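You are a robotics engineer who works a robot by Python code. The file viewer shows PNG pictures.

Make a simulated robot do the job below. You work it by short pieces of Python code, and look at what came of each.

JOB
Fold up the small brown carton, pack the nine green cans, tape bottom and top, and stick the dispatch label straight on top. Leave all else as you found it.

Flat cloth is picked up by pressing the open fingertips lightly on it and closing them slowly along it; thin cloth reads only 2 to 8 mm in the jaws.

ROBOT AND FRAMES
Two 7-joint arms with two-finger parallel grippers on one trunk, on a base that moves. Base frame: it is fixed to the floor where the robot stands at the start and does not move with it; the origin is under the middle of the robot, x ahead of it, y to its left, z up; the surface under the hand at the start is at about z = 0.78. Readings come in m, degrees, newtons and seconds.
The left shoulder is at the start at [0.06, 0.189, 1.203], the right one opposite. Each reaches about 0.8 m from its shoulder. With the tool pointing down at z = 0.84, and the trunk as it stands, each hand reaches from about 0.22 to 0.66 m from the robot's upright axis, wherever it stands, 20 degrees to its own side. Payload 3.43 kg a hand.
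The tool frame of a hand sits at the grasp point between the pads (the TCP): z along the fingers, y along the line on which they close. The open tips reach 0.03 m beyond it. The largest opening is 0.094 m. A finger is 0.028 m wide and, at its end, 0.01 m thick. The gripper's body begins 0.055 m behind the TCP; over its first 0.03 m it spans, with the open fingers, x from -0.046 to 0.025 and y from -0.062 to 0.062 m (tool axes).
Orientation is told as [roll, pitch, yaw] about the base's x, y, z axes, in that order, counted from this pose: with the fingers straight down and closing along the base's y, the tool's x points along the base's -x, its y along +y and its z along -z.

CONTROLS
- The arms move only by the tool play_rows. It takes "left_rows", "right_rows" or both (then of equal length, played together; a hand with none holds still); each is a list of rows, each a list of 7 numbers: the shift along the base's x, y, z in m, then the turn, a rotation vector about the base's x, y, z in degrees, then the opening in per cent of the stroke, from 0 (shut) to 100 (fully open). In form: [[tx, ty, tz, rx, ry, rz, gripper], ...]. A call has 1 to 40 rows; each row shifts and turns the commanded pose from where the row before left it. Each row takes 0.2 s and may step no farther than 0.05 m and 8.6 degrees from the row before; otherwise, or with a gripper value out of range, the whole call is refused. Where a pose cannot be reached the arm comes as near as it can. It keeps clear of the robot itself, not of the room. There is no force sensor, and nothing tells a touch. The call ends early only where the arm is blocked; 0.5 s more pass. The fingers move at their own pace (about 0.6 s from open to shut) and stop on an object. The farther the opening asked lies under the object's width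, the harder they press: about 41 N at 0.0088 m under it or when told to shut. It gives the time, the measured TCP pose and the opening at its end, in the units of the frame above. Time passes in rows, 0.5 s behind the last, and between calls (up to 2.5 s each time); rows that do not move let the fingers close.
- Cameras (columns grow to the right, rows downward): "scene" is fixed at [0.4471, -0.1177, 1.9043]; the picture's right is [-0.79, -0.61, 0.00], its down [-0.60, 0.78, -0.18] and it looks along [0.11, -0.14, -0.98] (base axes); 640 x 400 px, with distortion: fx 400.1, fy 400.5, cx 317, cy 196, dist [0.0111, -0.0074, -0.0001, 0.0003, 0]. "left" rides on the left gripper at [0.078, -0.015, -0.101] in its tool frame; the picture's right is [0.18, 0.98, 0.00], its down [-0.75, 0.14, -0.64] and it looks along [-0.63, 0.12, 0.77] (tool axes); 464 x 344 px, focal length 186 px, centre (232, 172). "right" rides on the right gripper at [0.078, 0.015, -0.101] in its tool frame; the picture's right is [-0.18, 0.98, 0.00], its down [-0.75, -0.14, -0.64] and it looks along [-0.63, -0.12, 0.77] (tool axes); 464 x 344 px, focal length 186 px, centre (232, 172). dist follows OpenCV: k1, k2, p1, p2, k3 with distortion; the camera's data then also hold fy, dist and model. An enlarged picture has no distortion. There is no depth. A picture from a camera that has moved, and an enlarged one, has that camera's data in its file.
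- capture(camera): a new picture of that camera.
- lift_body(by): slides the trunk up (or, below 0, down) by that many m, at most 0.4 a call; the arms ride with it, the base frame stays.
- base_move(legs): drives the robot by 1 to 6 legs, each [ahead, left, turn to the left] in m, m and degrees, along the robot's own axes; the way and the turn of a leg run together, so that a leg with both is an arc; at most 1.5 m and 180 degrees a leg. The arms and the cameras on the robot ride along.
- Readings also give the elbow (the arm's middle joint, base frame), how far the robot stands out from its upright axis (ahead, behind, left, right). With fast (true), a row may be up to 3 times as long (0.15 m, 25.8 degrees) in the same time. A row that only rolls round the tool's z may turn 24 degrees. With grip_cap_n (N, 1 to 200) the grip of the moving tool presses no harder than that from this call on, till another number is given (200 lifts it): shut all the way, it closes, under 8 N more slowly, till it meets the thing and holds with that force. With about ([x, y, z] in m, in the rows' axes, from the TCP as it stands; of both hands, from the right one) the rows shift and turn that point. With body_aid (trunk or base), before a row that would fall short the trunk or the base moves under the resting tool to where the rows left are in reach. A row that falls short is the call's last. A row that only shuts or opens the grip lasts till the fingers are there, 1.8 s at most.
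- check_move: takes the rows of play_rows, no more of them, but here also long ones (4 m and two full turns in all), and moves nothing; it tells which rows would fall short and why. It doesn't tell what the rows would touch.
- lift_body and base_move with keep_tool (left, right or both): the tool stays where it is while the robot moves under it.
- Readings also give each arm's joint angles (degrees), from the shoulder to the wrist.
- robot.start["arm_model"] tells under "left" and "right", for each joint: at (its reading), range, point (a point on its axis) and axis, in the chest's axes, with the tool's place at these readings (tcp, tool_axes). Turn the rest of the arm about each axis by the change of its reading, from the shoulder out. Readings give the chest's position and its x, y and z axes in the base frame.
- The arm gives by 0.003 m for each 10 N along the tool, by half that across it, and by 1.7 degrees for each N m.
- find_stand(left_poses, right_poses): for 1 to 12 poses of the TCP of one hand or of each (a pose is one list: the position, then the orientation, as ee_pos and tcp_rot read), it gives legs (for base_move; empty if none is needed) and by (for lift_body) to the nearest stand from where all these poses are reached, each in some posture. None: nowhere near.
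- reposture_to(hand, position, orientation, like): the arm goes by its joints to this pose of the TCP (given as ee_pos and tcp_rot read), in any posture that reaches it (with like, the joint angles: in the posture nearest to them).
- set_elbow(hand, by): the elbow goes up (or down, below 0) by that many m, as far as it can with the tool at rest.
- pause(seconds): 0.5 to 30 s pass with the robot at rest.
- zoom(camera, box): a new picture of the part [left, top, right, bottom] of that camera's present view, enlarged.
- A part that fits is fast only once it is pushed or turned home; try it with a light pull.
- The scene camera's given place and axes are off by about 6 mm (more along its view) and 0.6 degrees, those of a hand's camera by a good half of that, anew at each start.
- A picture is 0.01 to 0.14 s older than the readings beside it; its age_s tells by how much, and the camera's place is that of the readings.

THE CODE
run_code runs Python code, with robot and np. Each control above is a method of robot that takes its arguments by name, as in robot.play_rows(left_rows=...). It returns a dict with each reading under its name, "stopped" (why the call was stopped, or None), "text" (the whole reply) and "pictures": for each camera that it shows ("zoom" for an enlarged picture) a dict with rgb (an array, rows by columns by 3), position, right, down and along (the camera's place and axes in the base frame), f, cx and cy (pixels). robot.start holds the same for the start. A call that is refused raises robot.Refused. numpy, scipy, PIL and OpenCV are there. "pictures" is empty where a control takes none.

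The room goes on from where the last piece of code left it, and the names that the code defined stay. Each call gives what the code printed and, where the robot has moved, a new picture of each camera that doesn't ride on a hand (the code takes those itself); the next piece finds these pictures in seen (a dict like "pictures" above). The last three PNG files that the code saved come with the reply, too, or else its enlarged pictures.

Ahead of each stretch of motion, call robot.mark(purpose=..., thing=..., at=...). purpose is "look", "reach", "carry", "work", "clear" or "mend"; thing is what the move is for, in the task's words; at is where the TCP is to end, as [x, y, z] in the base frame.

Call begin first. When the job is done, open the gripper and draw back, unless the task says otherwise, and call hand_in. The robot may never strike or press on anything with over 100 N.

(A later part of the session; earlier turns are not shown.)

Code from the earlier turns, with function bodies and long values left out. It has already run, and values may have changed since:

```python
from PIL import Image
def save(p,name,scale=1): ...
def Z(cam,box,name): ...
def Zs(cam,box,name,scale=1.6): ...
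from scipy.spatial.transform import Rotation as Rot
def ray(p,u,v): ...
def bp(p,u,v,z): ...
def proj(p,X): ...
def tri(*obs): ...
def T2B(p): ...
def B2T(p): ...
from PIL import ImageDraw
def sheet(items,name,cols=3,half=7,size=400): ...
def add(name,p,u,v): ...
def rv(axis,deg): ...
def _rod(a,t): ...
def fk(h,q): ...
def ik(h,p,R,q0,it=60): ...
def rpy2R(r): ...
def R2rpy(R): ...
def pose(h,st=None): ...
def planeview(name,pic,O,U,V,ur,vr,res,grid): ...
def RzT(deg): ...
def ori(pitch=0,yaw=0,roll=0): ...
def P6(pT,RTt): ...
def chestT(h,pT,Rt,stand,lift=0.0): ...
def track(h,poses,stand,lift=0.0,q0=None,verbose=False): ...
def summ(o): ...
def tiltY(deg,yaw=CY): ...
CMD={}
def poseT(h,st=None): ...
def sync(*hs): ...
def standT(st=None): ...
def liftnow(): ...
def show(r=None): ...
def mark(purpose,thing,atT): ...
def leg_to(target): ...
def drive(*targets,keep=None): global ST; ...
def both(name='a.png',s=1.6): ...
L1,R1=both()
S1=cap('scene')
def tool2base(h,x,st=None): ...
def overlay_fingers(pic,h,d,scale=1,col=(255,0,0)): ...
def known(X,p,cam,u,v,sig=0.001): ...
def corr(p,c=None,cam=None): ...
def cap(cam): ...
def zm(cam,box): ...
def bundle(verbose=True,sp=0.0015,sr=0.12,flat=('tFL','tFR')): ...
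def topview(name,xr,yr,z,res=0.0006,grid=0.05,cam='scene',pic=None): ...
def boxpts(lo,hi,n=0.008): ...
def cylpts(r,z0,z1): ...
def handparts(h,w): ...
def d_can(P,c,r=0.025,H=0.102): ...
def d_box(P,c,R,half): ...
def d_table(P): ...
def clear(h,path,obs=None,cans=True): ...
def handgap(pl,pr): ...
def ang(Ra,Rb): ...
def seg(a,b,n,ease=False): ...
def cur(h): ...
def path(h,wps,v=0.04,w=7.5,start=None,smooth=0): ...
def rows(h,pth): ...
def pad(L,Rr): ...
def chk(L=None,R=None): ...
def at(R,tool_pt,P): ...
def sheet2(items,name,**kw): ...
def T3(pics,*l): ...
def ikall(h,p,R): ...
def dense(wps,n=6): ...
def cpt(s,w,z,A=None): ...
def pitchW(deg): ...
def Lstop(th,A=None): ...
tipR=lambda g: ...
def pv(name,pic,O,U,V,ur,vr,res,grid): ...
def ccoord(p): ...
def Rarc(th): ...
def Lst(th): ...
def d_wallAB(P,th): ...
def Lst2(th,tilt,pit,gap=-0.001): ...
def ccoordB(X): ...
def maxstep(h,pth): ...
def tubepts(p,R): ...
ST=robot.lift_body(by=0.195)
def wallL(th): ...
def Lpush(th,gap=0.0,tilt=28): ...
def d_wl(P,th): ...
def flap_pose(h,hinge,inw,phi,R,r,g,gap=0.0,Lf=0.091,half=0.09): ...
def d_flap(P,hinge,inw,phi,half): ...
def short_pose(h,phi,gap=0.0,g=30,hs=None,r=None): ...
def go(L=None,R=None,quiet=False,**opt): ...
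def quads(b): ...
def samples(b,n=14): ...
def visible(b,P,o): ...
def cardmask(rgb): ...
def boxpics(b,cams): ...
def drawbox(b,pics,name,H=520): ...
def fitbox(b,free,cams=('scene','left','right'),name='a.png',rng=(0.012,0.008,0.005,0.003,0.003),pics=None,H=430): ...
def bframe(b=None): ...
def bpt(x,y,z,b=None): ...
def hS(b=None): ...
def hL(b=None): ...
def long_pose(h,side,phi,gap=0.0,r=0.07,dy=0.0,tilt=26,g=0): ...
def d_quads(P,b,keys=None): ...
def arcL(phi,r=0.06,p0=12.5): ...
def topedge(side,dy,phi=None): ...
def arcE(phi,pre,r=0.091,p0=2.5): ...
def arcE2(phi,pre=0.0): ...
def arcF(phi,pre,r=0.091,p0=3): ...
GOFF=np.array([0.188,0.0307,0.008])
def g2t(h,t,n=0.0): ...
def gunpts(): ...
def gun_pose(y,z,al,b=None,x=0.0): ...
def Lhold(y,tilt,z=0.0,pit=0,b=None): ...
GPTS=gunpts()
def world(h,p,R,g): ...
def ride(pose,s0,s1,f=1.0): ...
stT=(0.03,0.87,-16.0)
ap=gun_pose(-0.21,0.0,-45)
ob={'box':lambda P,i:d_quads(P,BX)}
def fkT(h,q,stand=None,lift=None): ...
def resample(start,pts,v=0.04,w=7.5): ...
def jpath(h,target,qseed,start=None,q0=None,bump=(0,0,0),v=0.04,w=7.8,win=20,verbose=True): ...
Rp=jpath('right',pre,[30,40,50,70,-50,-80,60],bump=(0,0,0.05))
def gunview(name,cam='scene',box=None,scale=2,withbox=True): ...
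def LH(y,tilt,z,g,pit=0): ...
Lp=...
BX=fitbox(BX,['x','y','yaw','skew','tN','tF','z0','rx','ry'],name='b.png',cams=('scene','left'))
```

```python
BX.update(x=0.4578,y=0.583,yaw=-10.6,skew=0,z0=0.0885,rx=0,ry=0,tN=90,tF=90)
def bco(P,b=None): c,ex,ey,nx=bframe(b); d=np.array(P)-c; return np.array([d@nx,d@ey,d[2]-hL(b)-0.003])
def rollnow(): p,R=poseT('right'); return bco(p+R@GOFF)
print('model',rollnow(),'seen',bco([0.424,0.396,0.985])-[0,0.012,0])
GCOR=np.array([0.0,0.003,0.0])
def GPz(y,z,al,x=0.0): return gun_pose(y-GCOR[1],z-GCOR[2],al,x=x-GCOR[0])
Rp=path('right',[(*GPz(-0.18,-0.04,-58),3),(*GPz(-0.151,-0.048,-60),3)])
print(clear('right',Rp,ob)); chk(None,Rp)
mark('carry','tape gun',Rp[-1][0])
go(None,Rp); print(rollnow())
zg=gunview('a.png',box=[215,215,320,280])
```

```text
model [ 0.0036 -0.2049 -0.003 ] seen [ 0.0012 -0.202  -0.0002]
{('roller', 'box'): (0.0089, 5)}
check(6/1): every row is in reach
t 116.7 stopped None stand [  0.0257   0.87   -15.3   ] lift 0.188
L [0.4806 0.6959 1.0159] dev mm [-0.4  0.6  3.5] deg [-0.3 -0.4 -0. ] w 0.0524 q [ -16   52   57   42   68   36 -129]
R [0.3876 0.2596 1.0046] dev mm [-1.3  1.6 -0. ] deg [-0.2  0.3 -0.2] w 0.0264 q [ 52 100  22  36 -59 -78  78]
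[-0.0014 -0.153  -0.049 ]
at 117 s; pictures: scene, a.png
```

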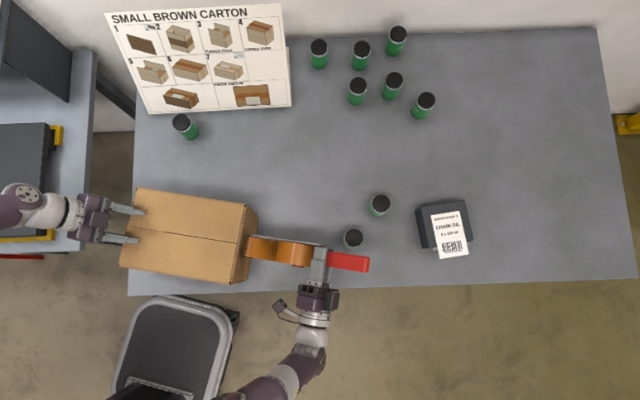

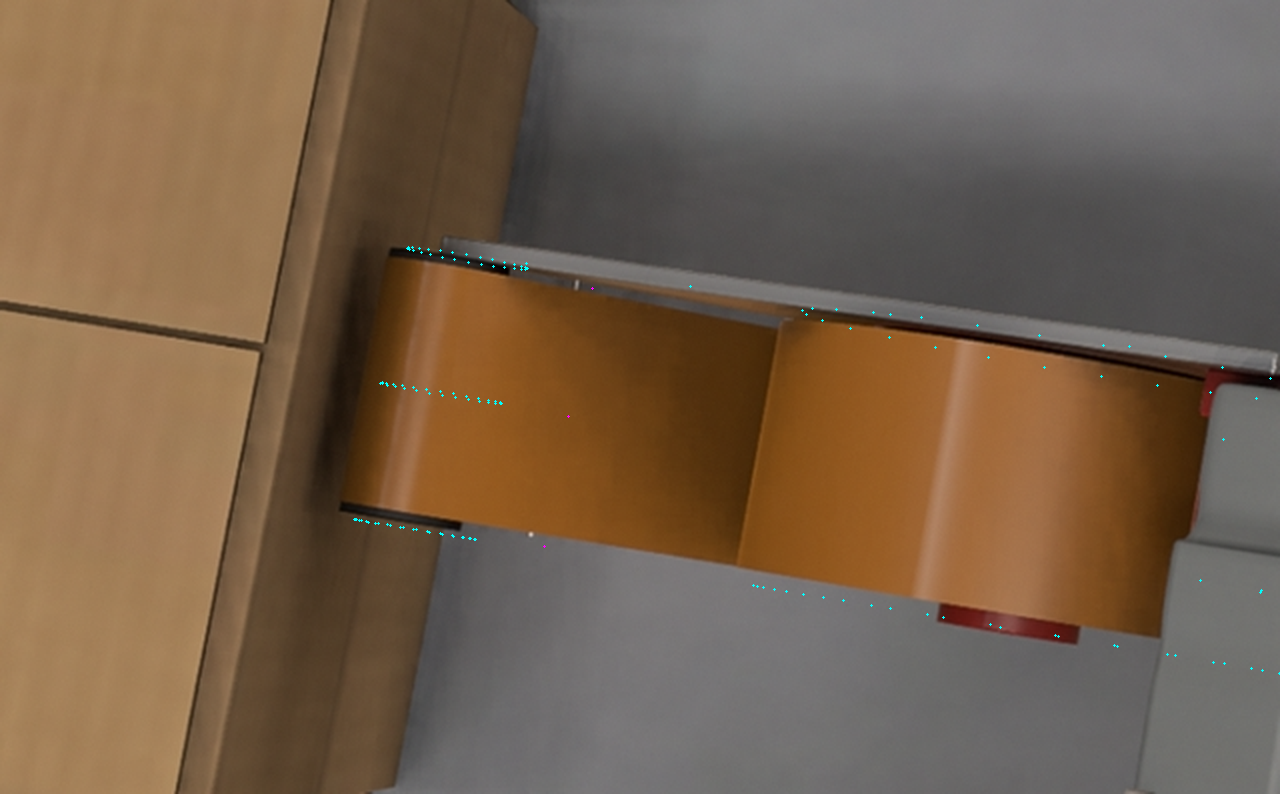

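```python
def gforce(): 
    p,R=poseT('right'); pc,Rc=CMD['right']; c,ex,ey,nx=bframe()
    d=(p+R@GOFF)-(pc+Rc@GOFF); a=np.degrees(Rot.from_matrix(R@Rc.T).as_rotvec())
    print('roller',np.round(rollnow()+GCOR,4),'defl mm',np.round(1000*np.array([d@nx,d@ey,d[2]]),1),'turn',np.round([a@nx,a@ey,a[2]],2),'w',ST['right_gripper_width'])
gforce()
mark('work','tape',GPz(-0.1425,-0.02,-55)[0])
go(None,[GPz(-0.146,-0.048,-60),GPz(-0.1425,-0.048,-60),GPz(-0.1425,-0.048,-60)]); gforce()
za=zm('scene',[222,222,290,272])
go(None,[GPz(-0.1425,-0.040,-58),GPz(-0.1425,-0.030,-56),GPz(-0.1425,-0.018,-53)]); gforce()
zb=zm('scene',[222,222,290,272])
Image.fromarray(np.hstack([za['rgb'],zb['rgb']])).resize((1600,590)).save('a.png')
```

```text
roller [-0.0014 -0.15   -0.049 ] defl mm [-1.4  1.  -1. ] turn [-0.3   0.26 -0.15] w 0.0264
t 117.4 stopped None stand [  0.0257   0.87   -15.3   ] lift 0.188
L [0.4806 0.6965 1.0159] dev mm [-0.3  1.2  3.5] deg [-0.1 -0.4 -0.1] w 0.0524 q [ -16   52   57   42   68   36 -129]
R [0.3886 0.2662 1.0067] dev mm [-1.8 -0.1  2.1] deg [-0.9  0.2 -0.2] w 0.0264 q [ 52  98  24  38 -58 -79  76]
roller [-0.0011 -0.144  -0.0487] defl mm [-1.1 -1.5 -0.7] turn [-0.9  0.  -0.2] w 0.0264
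t 118.7 stopped None stand [  0.0257   0.87   -15.3   ] lift 0.188
L [0.4816 0.6977 1.0155] dev mm [0.6 2.3 3.1] deg [ 0.  -0.3 -0.3] w 0.0525 q [ -16   52   57   42   68   35 -129]
R [0.3917 0.2752 1.058 ] dev mm [-0.4 -0.5  2.2] deg [-0.9  0.1 -0.1] w 0.0264 q [ 51  82  34  49 -57 -82  64]
roller [ 0.0002 -0.1445 -0.0184] defl mm [ 0.2 -2.  -0.4] turn [-0.9  -0.08 -0.14] w 0.0264
at 119 s; pictures: scene, a.png
```

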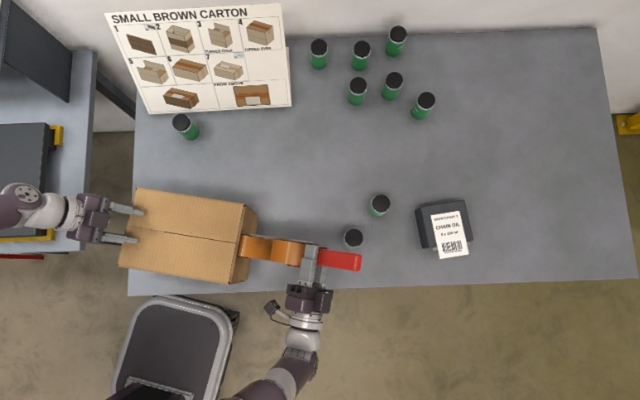

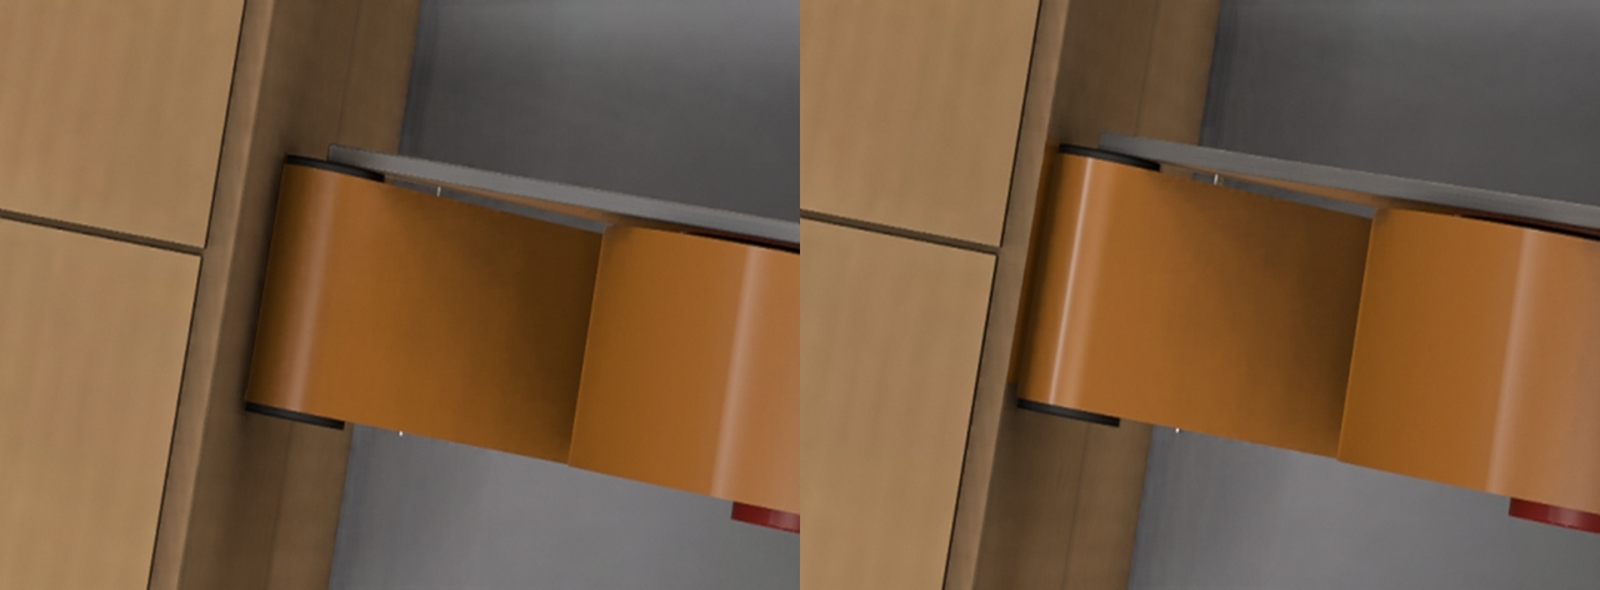

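```python
def corner(side,gs,als,rr=0.009):
    out=[]
    for g,al in zip(gs,als):
        t=np.radians(g); cy,cz=((0.1335,-0.006) if g>50 else (0.127,0.0) if g<40 else (0.130,-0.003))
        out.append((side*(cy+rr*np.sin(t)),cz+rr*np.cos(t),al))
    return out
seq=[(-0.1425,-0.011,-47)]+corner(-1,[88,70,55,45,35,20,5],[-41,-34,-27,-20,-13,-6,1])+[(-0.116,0.009,7),(-0.10,0.009,12),(-0.08,0.009,15)]
Rp=[GPz(*s) for s in seq]; print(maxstep('right',Rp),handgap([cur('left')]*20,Rp)); chk(None,Rp)
mark('work','tape',Rp[-1][0])
go(None,Rp); gforce()
save(zm('scene',[170,200,290,290]),'a.png',2); save(zm('left',[150,100,330,205]),'b.png',2)
```

```text
(0.033, 7.0) (0.1496, 10)
check(11/1): every row is in reach
t 121.5 stopped None stand [  0.0257   0.87   -15.3   ] lift 0.187
L [0.4812 0.6969 1.0158] dev mm [0.3 1.6 3.4] deg [-0.3 -0.2 -0.1] w 0.0522 q [ -16   52   57   42   68   36 -129]
R [0.4358 0.5217 1.184 ] dev mm [-2.4  0.1  0.3] deg [ 0.3 -0.2  0. ] w 0.0264 q [ 14  33  68  88 -19 -99 -18]
roller [-0.002  -0.0793  0.0092] defl mm [-2.   0.7  0.2] turn [ 0.3  -0.13  0.02] w 0.0264
at 121 s; pictures: scene, a.png, b.png
```

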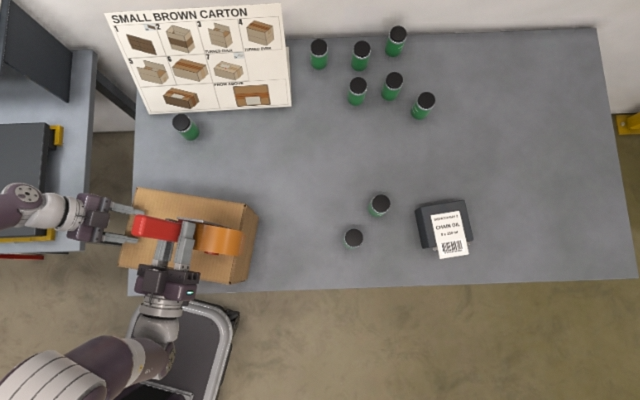

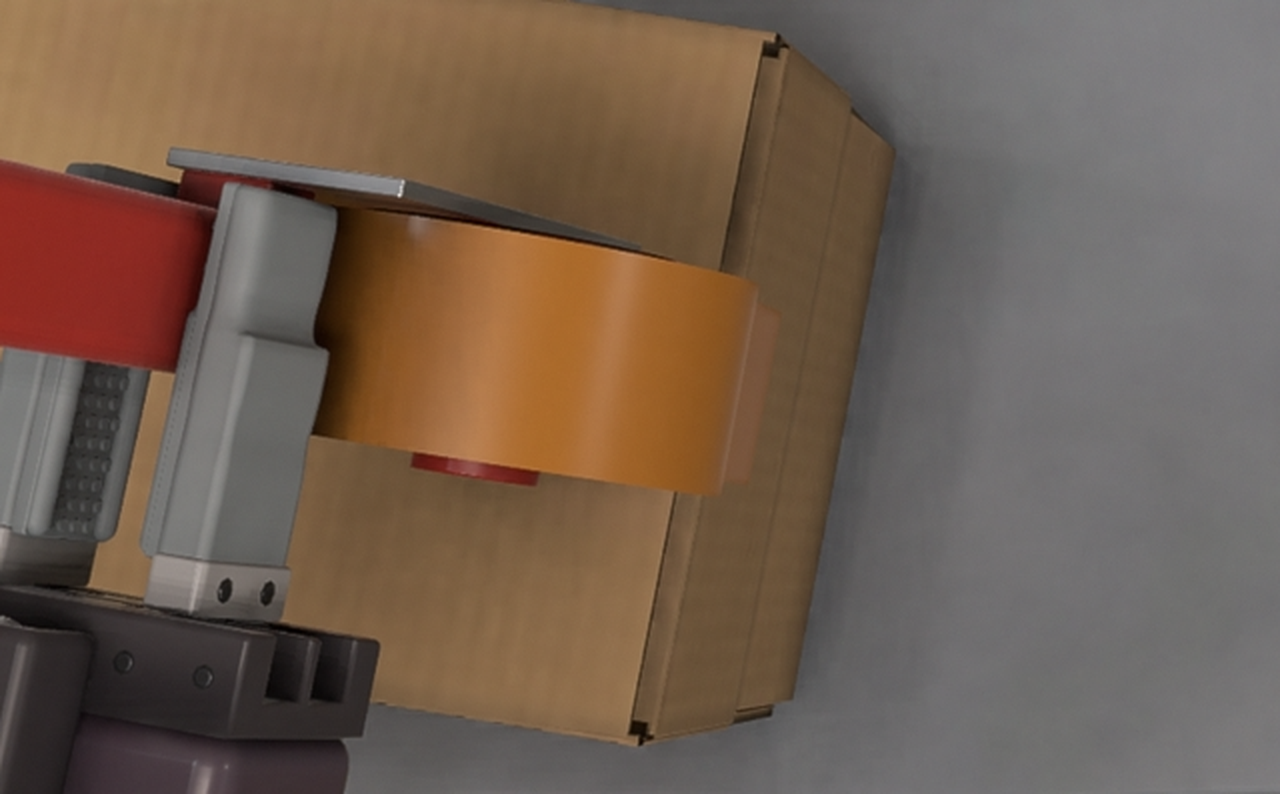

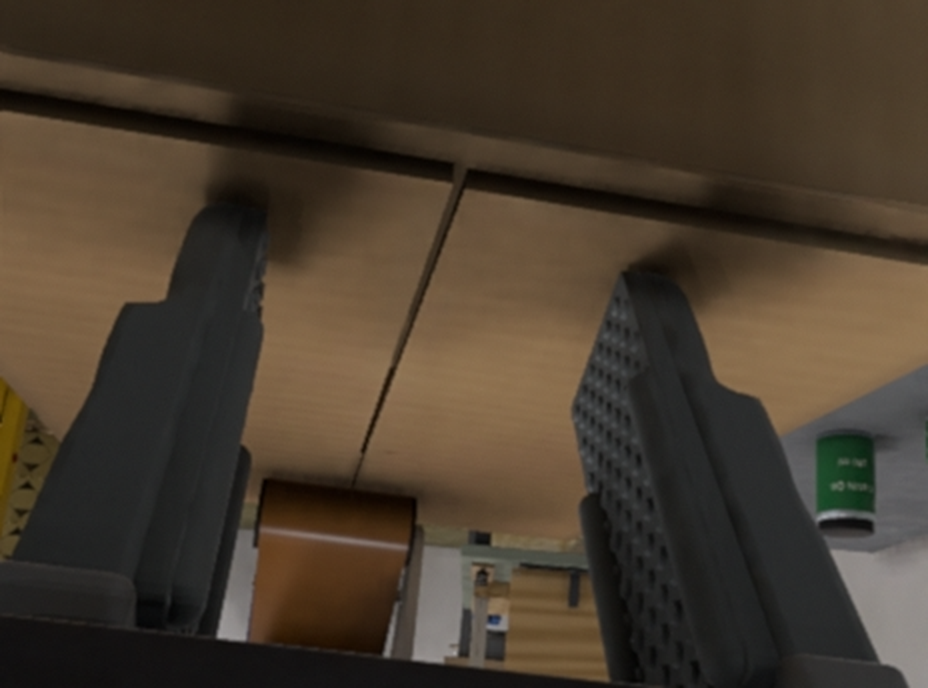

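```python
seq=[(-0.075,0.007,14),(-0.055,0.007,12),(-0.03,0.007,10),(-0.005,0.007,8),(0.02,0.007,6),(0.04,0.007,5)]
Rp=[GPz(*s,x=0.002) for s in seq]; print(maxstep('right',Rp),handgap([cur('left')]*20,Rp)); chk(None,Rp)
mark('work','tape',Rp[-1][0])
go(None,Rp); gforce()
save(zm('scene',[150,190,280,290]),'a.png',2); save(zm('left',[150,100,330,205]),'b.png',2)
```

```text
(0.018, 2.0) (0.0371, 5)
check(6/1): every row is in reach
t 123.0 stopped None stand [  0.0257   0.87   -15.3   ] lift 0.186
L [0.4813 0.6973 1.0157] dev mm [0.3 1.9 3.3] deg [-0.4 -0.2 -0. ] w 0.0521 q [ -16   52   57   41   68   36 -129]
R [0.456  0.6093 1.1855] dev mm [-0.1  2.8  3.3] deg [-0.3  0.1 -0.1] w 0.0264 q [  -9   33   69   89    4 -100   -5]
roller [0.0013 0.0418 0.0103] defl mm [-0.7  1.8  3.3] turn [-0.3   0.05 -0.1 ] w 0.0264
at 123 s; pictures: scene, a.png, b.png
```

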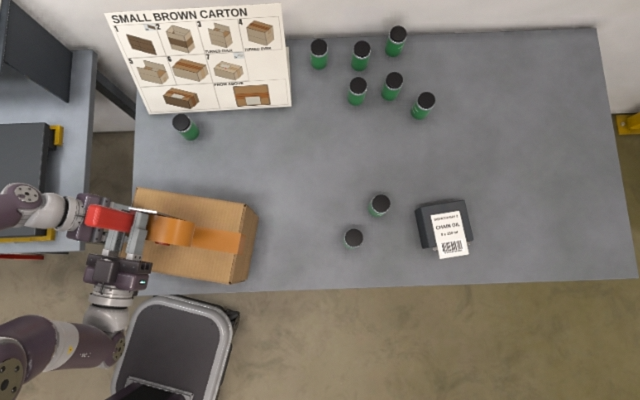

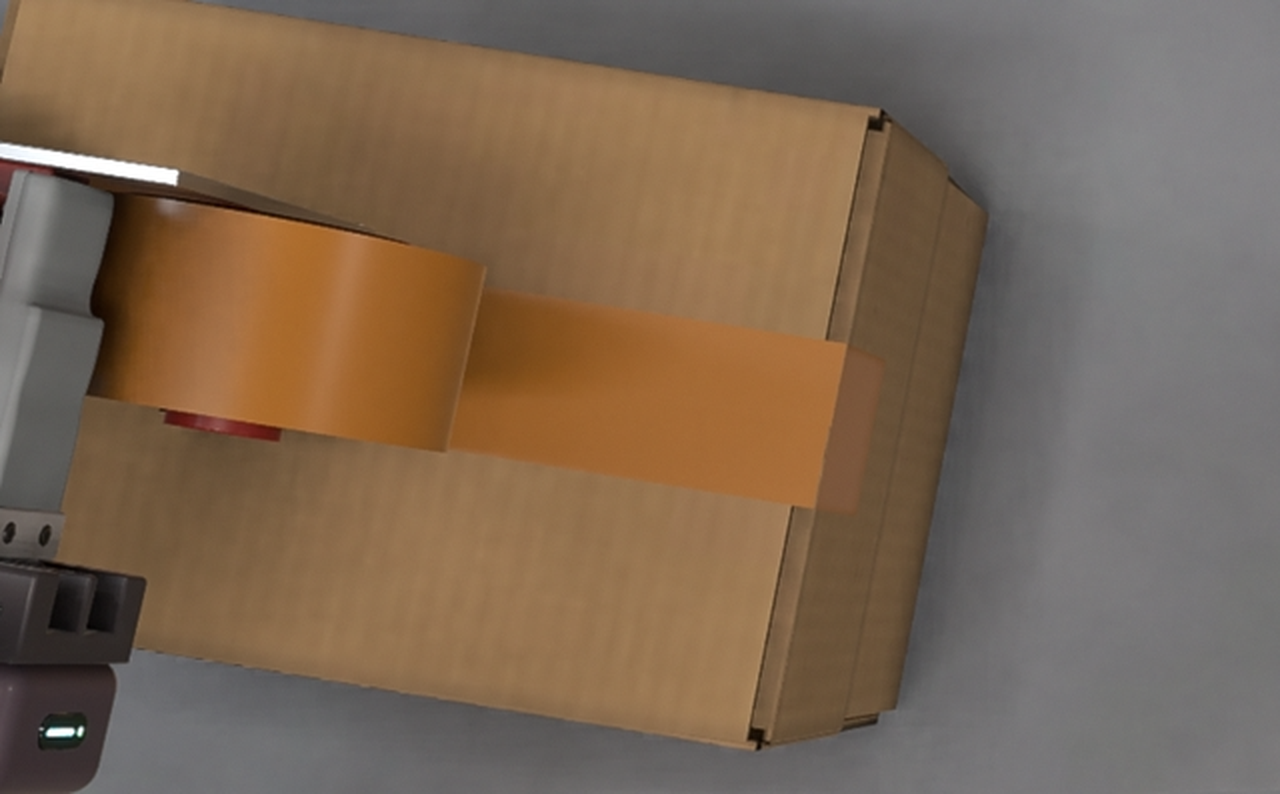

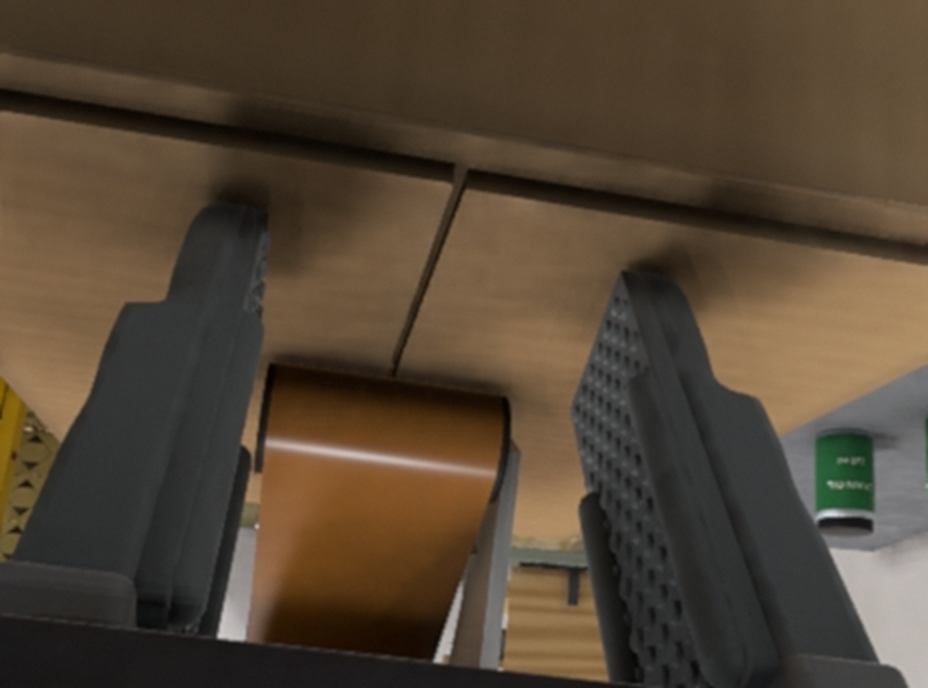

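```python
def Lwall(gap,z,tilt,g=100):
    R=ori(tilt,BX['yaw']-90); return (at(R,[-0.014,0,0.03],bpt(0,0.1335+gap,hL()+0.003+z)),R,g)
Lp=path('left',[(*LH(0.108,36,0.010,65),1),(*LH(0.165,42,0.012,100),2),(*Lwall(0.012,-0.032,45),2),(*Lwall(-0.001,-0.038,45),2)])
print(clear('left',Lp,ob),maxstep('left',Lp)); chk(Lp,None)
mark('reach','small brown carton',Lp[-1][0])
go(Lp,None); gforce()
save(zm('scene',[110,180,280,290]),'a.png',2); save(cap('left'),'b.png',2)
```

```text
{('fin', 'box'): (-0.0007, 6)} (0.031, 3.0)
check(7/1): every row is in reach
t 125.4 stopped None stand [  0.0257   0.87   -15.3   ] lift 0.186
L [0.4893 0.7468 0.9579] dev mm [ 1.4  3.  -0.6] deg [ 0.1 -0.2  0.2] w 0.094 q [  -6   66   59   29   75   46 -144]
R [0.4562 0.6088 1.1842] dev mm [0.1 2.3 2. ] deg [-0.3  0.3 -0.1] w 0.0264 q [  -9   33   69   89    4 -100   -4]
roller [0.001  0.0413 0.0089] defl mm [-1.   1.3  1.9] turn [-0.3   0.2  -0.11] w 0.0264
at 125 s; pictures: scene, a.png, b.png
```

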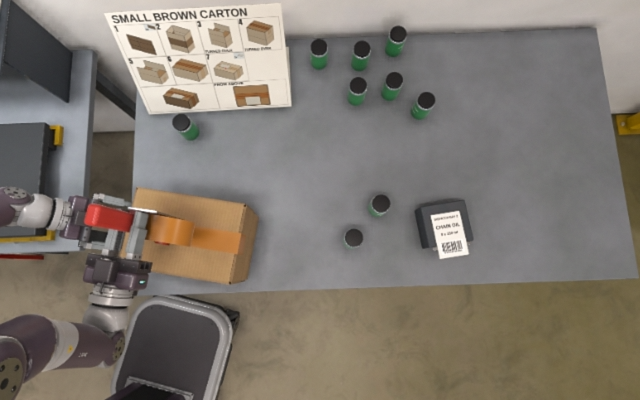

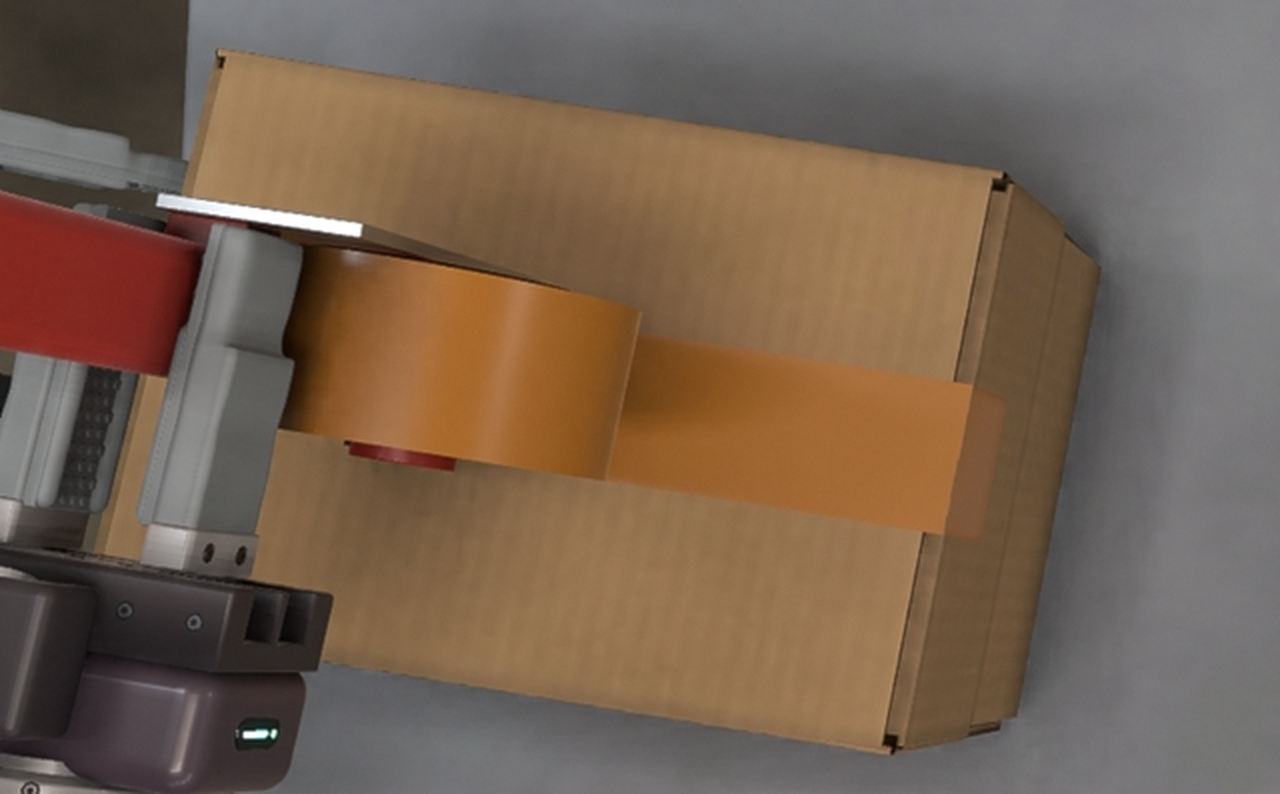

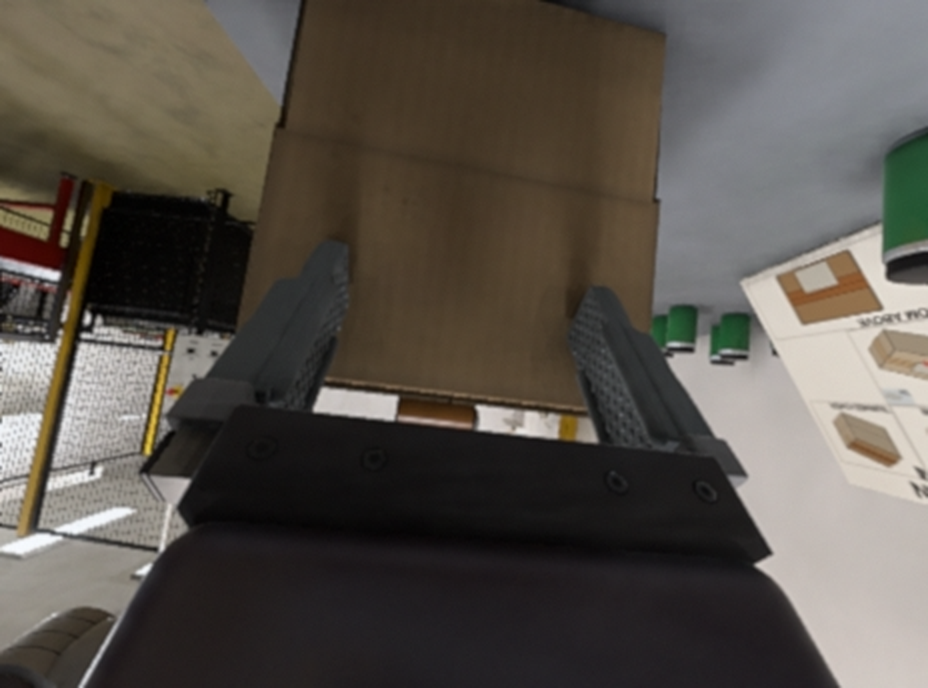

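```python
seq=[(0.06,0.0065,6),(0.08,0.0065,7),(0.10,0.0065,8),(0.118,0.0065,9),(0.128,0.0067,10),(0.131,0.0062,11)]
Rp=[GPz(*s,x=0.002) for s in seq]; print(maxstep('right',Rp),handgap([cur('left')]*20,Rp)); chk(None,Rp)
mark('work','tape',Rp[-1][0])
go(None,Rp); gforce()
save(zm('scene',[90,170,280,290]),'a.png',2); save(cap('left'),'b.png',2)
```

```text
(0.023, 1.0) (0.0281, 5)
check(6/1): every row is in reach
t 127.1 stopped None stand [  0.0257   0.87   -15.3   ] lift 0.188
L [0.4889 0.7481 0.9575] dev mm [ 1.   4.3 -1. ] deg [ 0.1 -0.2  0.1] w 0.094 q [  -6   66   59   29   75   46 -144]
R [0.4765 0.7188 1.1828] dev mm [0.  3.2 1. ] deg [ 0.2 -0.1 -0.3] w 0.0264 q [-35  35  65  85  30 -95  -8]
roller [0.0017 0.1348 0.0072] defl mm [-0.3  3.8  1. ] turn [ 0.2  -0.08 -0.29] w 0.0264
at 127 s; pictures: scene, a.png, b.png
```

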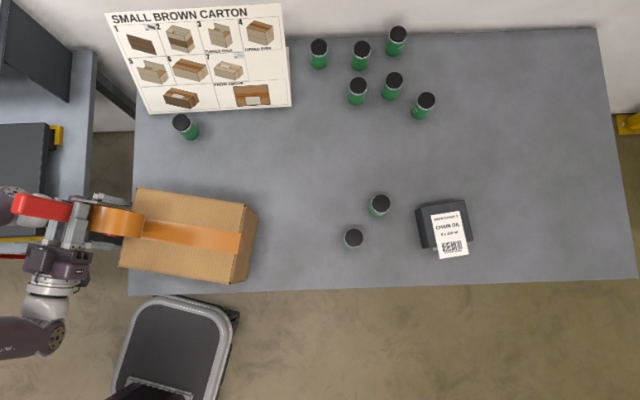

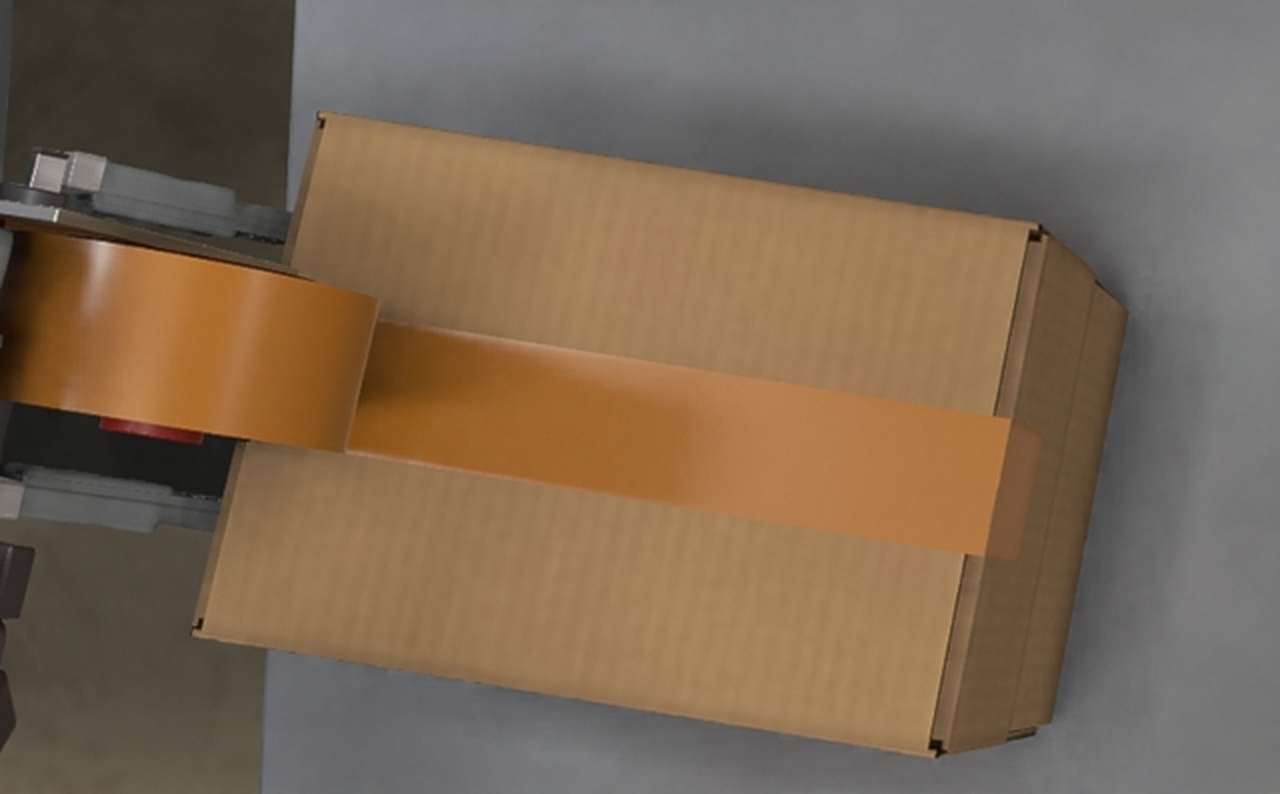

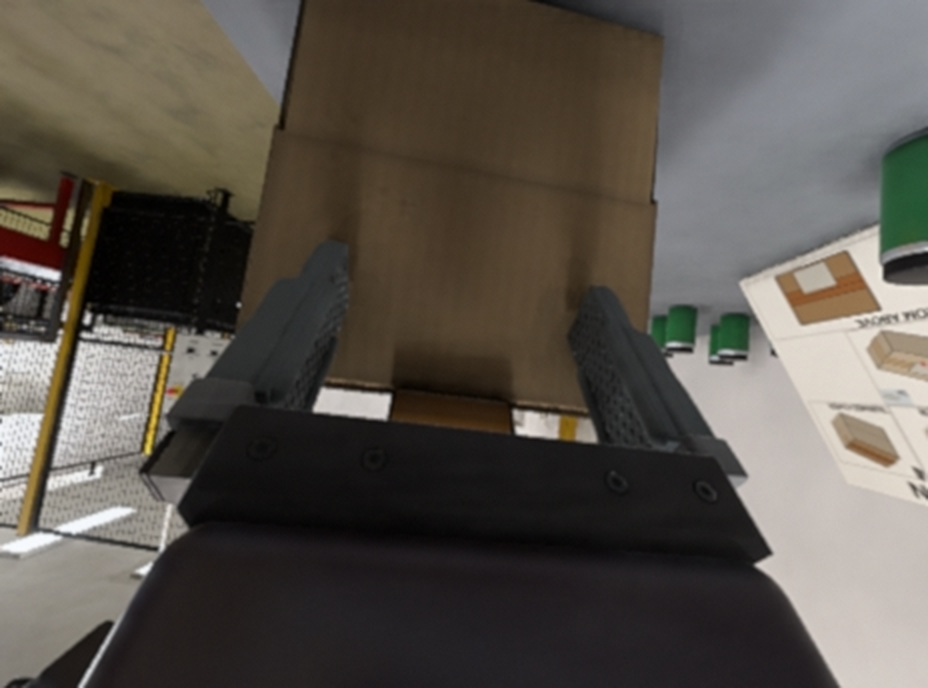

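```python
X,r=tri((L1,637/1.6,287/1.6),(S1,46,236)); print('case corner',B2T(X),r)
X,r=tri((L1,560/1.6,210/1.6),(S1,84,250)); print('table2 corner',B2T(X),r)
case={'case':lambda P,i:d_box(P,np.array([0.66,1.25,0.80]),np.eye(3),np.array([0.21,0.31,0.10])),'t2':lambda P,i:d_box(P,np.array([0.8,1.4,0.76]),np.eye(3),np.array([0.38,0.5,0.025]))}
RV=ori(44,-72); pV=bpt(-0.15,0.46,hL()+0.003-0.03)
Lp=path('left',[(*Lwall(0.04,-0.025,45,80),2),(bpt(-0.07,0.30,0.975),ori(44,-88),40,3),(pV,RV,30,5)],smooth=1)
seq=[(0.134,0.005,17),(0.137,0.002,24),(0.1395,-0.002,31),(0.141,-0.006,38),(0.1415,-0.011,45),(0.141,-0.018,52),(0.140,-0.028,57),(0.139,-0.040,60),(0.138,-0.052,62),(0.137,-0.062,62)]
Rp=[GPz(*s,x=0.002) for s in seq]
print(clear('left',Lp,{**case,**ob}),clear('right',Rp,{**case,**ob}),handgap(Lp,[cur('right')]*20),handgap([Lp[-1]]*20,Rp),maxstep('left',Lp),maxstep('right',Rp))
chk(Lp,[cur('right')]*len(Lp)+Rp)
```

```text
case corner [0.4698 0.9796 0.8594] [0.0089, 0.0089]
table2 corner [0.4433 0.9444 0.7356] [0.0019, 0.0019]
{('fin', 'box'): (0.0198, 0)} {('roller', 'box'): (-0.0015, 1), ('blade', 'box'): (-0.0011, 9), ('rest', 'box'): (0.0213, 9), ('roll', 'box'): (0.0295, 9)} (0.0351, 0) (0.1098, 9) (0.039, 4.2) (0.028, 7.0)
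check(20/1): every row is in reach
at 127 s; pictures: scene
```

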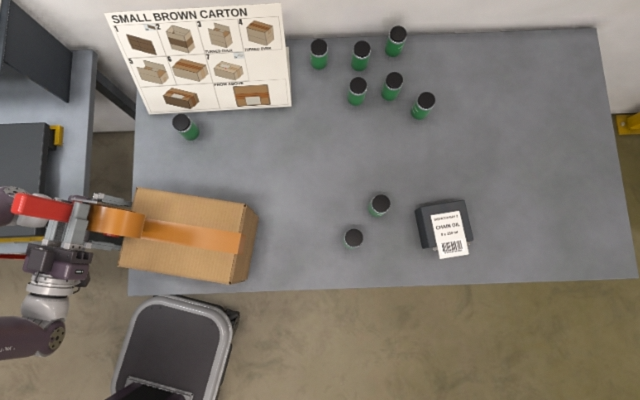

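```python
mark('clear','small brown carton',pV)
go(Lp,None); gforce()
za=zm('left',[140,60,340,210])
mark('work','tape',Rp[-1][0])
go(None,Rp); gforce()
zb=zm('left',[140,60,340,210])
Image.fromarray(np.hstack([za['rgb'],zb['rgb']])).resize((1600,593)).save('a.png')
save(zm('scene',[90,170,280,290]),'b.png',2)
```

```text
t 130.8 stopped None stand [  0.0257   0.87   -15.3   ] lift 0.192
L [0.3944 1.0688 0.9554] dev mm [-0.6  6.   0.2] deg [-0.2 -0.1 -0. ] w 0.0286 q [  54   47   86   42   65   46 -173]
R [0.4768 0.7202 1.1833] dev mm [0.3 4.7 1.5] deg [-0.3  0.2  0.1] w 0.0264 q [-35  36  65  84  30 -95  -8]
roller [0.001  0.1347 0.0077] defl mm [-1.   3.7  1.5] turn [-0.3   0.14  0.09] w 0.0264
t 134.5 stopped None stand [  0.0257   0.87   -15.3   ] lift 0.191
L [0.3946 1.0673 0.9552] dev mm [-0.4  4.5  0. ] deg [-0.2 -0.1 -0. ] w 0.0286 q [  54   47   86   42   65   46 -174]
R [0.5022 0.8682 1.0411] dev mm [-2.2  3.4  2.5] deg [0.1 0.1 0.1] w 0.0264 q [-57  88  24  63  52 -87 -66]
roller [-0.0006  0.1402 -0.0597] defl mm [-2.6  3.2  2.3] turn [0.1  0.09 0.15] w 0.0264
at 134 s; pictures: scene, a.png, b.png
```

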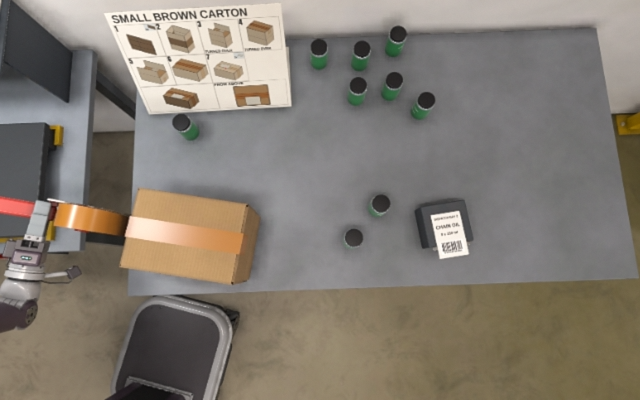

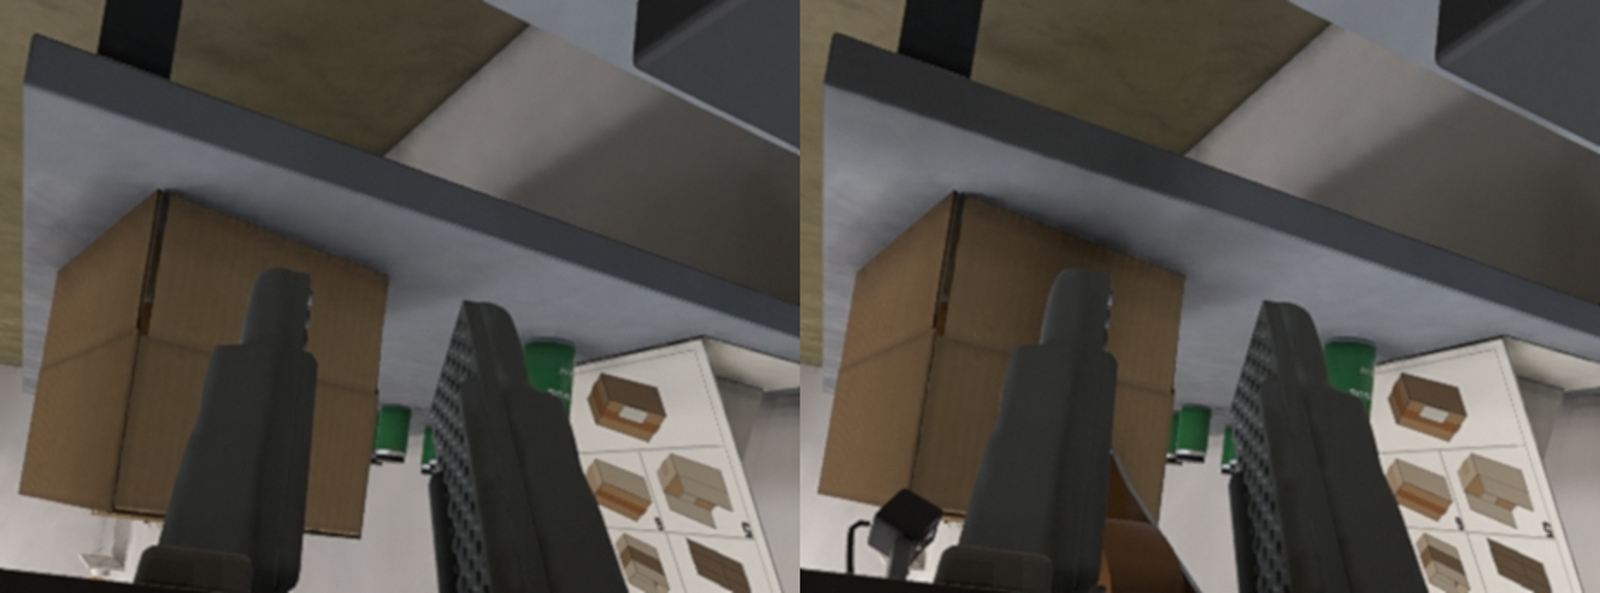

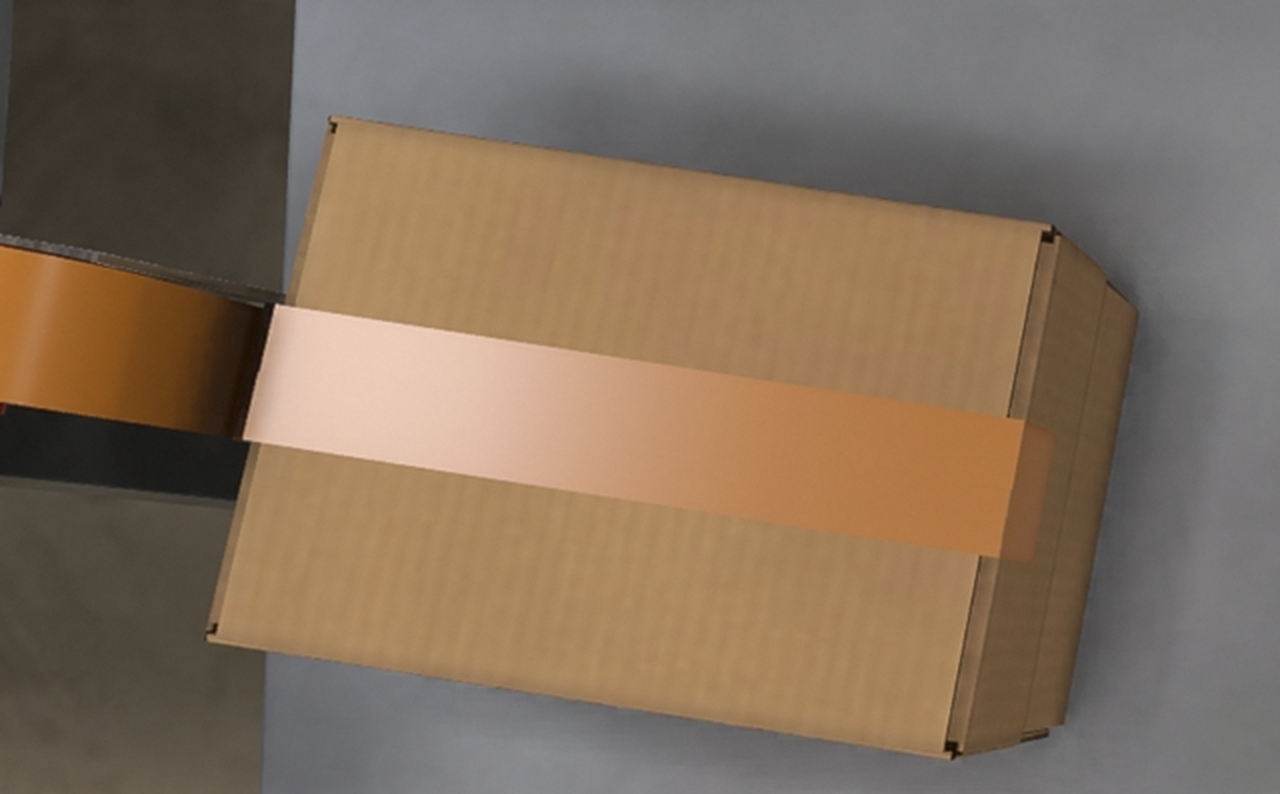

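```python
def bladeoff(al): t=np.radians(al); return np.array([0.0117*np.sin(t)-0.0262*np.cos(t),0.0117*np.cos(t)+0.0262*np.sin(t)])
def by_blade(yb,zb,al): o=bladeoff(al); return (yb-o[0],zb-o[1],al)
seq=[(0.137,-0.062,55),(0.137,-0.062,48),(0.137,-0.062,42)]
b0=np.array([0.137,-0.062])+bladeoff(41); print(b0)
seq+=[by_blade(b0[0]-0.001,b0[1]-0.001,36),by_blade(b0[0]-0.002,b0[1]-0.002,30)]
Rp=[GPz(*s,x=0.002) for s in seq]; print(seq,clear('right',Rp,ob))
mark('work','tape',Rp[-1][0])
go([(*cur('left')[:2],100)],Rp); gforce()
save(zm('left',[170,90,310,205]),'a.png',2.5)
save(zm('scene',[60,170,280,290]),'b.png',2)
```

```text
[ 0.1249 -0.036 ]
[(0.137, -0.062, 55), (0.137, -0.062, 48), (0.137, -0.062, 42), (np.float64(0.138221657438154), np.float64(-0.06184662379609196), 36), (np.float64(0.13974236521650463), np.float64(-0.06121364857612021), 30)] {('roller', 'box'): (-0.0011, 3), ('roll', 'box'): (0.0094, 4), ('blade', 'box'): (0.0016, 0), ('rest', 'box'): (0.0187, 3), ('cam', 'box'): (0.0276, 4)}
t 136.0 stopped None stand [  0.0257   0.87   -15.3   ] lift 0.193
L [0.3944 1.0672 0.9549] dev mm [-0.6  4.4 -0.3] deg [-0.4  0.  -0. ] w 0.0935 q [  54   47   86   42   65   46 -173]
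R [0.4867 0.7868 1.1016] dev mm [-2.8  2.  -0.5] deg [-0.4  0.   0.2] w 0.0264 q [-46  68  38  81  42 -96 -25]
roller [-0.0007  0.14   -0.0613] defl mm [-2.7  0.3 -0.1] turn [-0.4  -0.05  0.21] w 0.0264
at 136 s; pictures: scene, a.png, b.png
```

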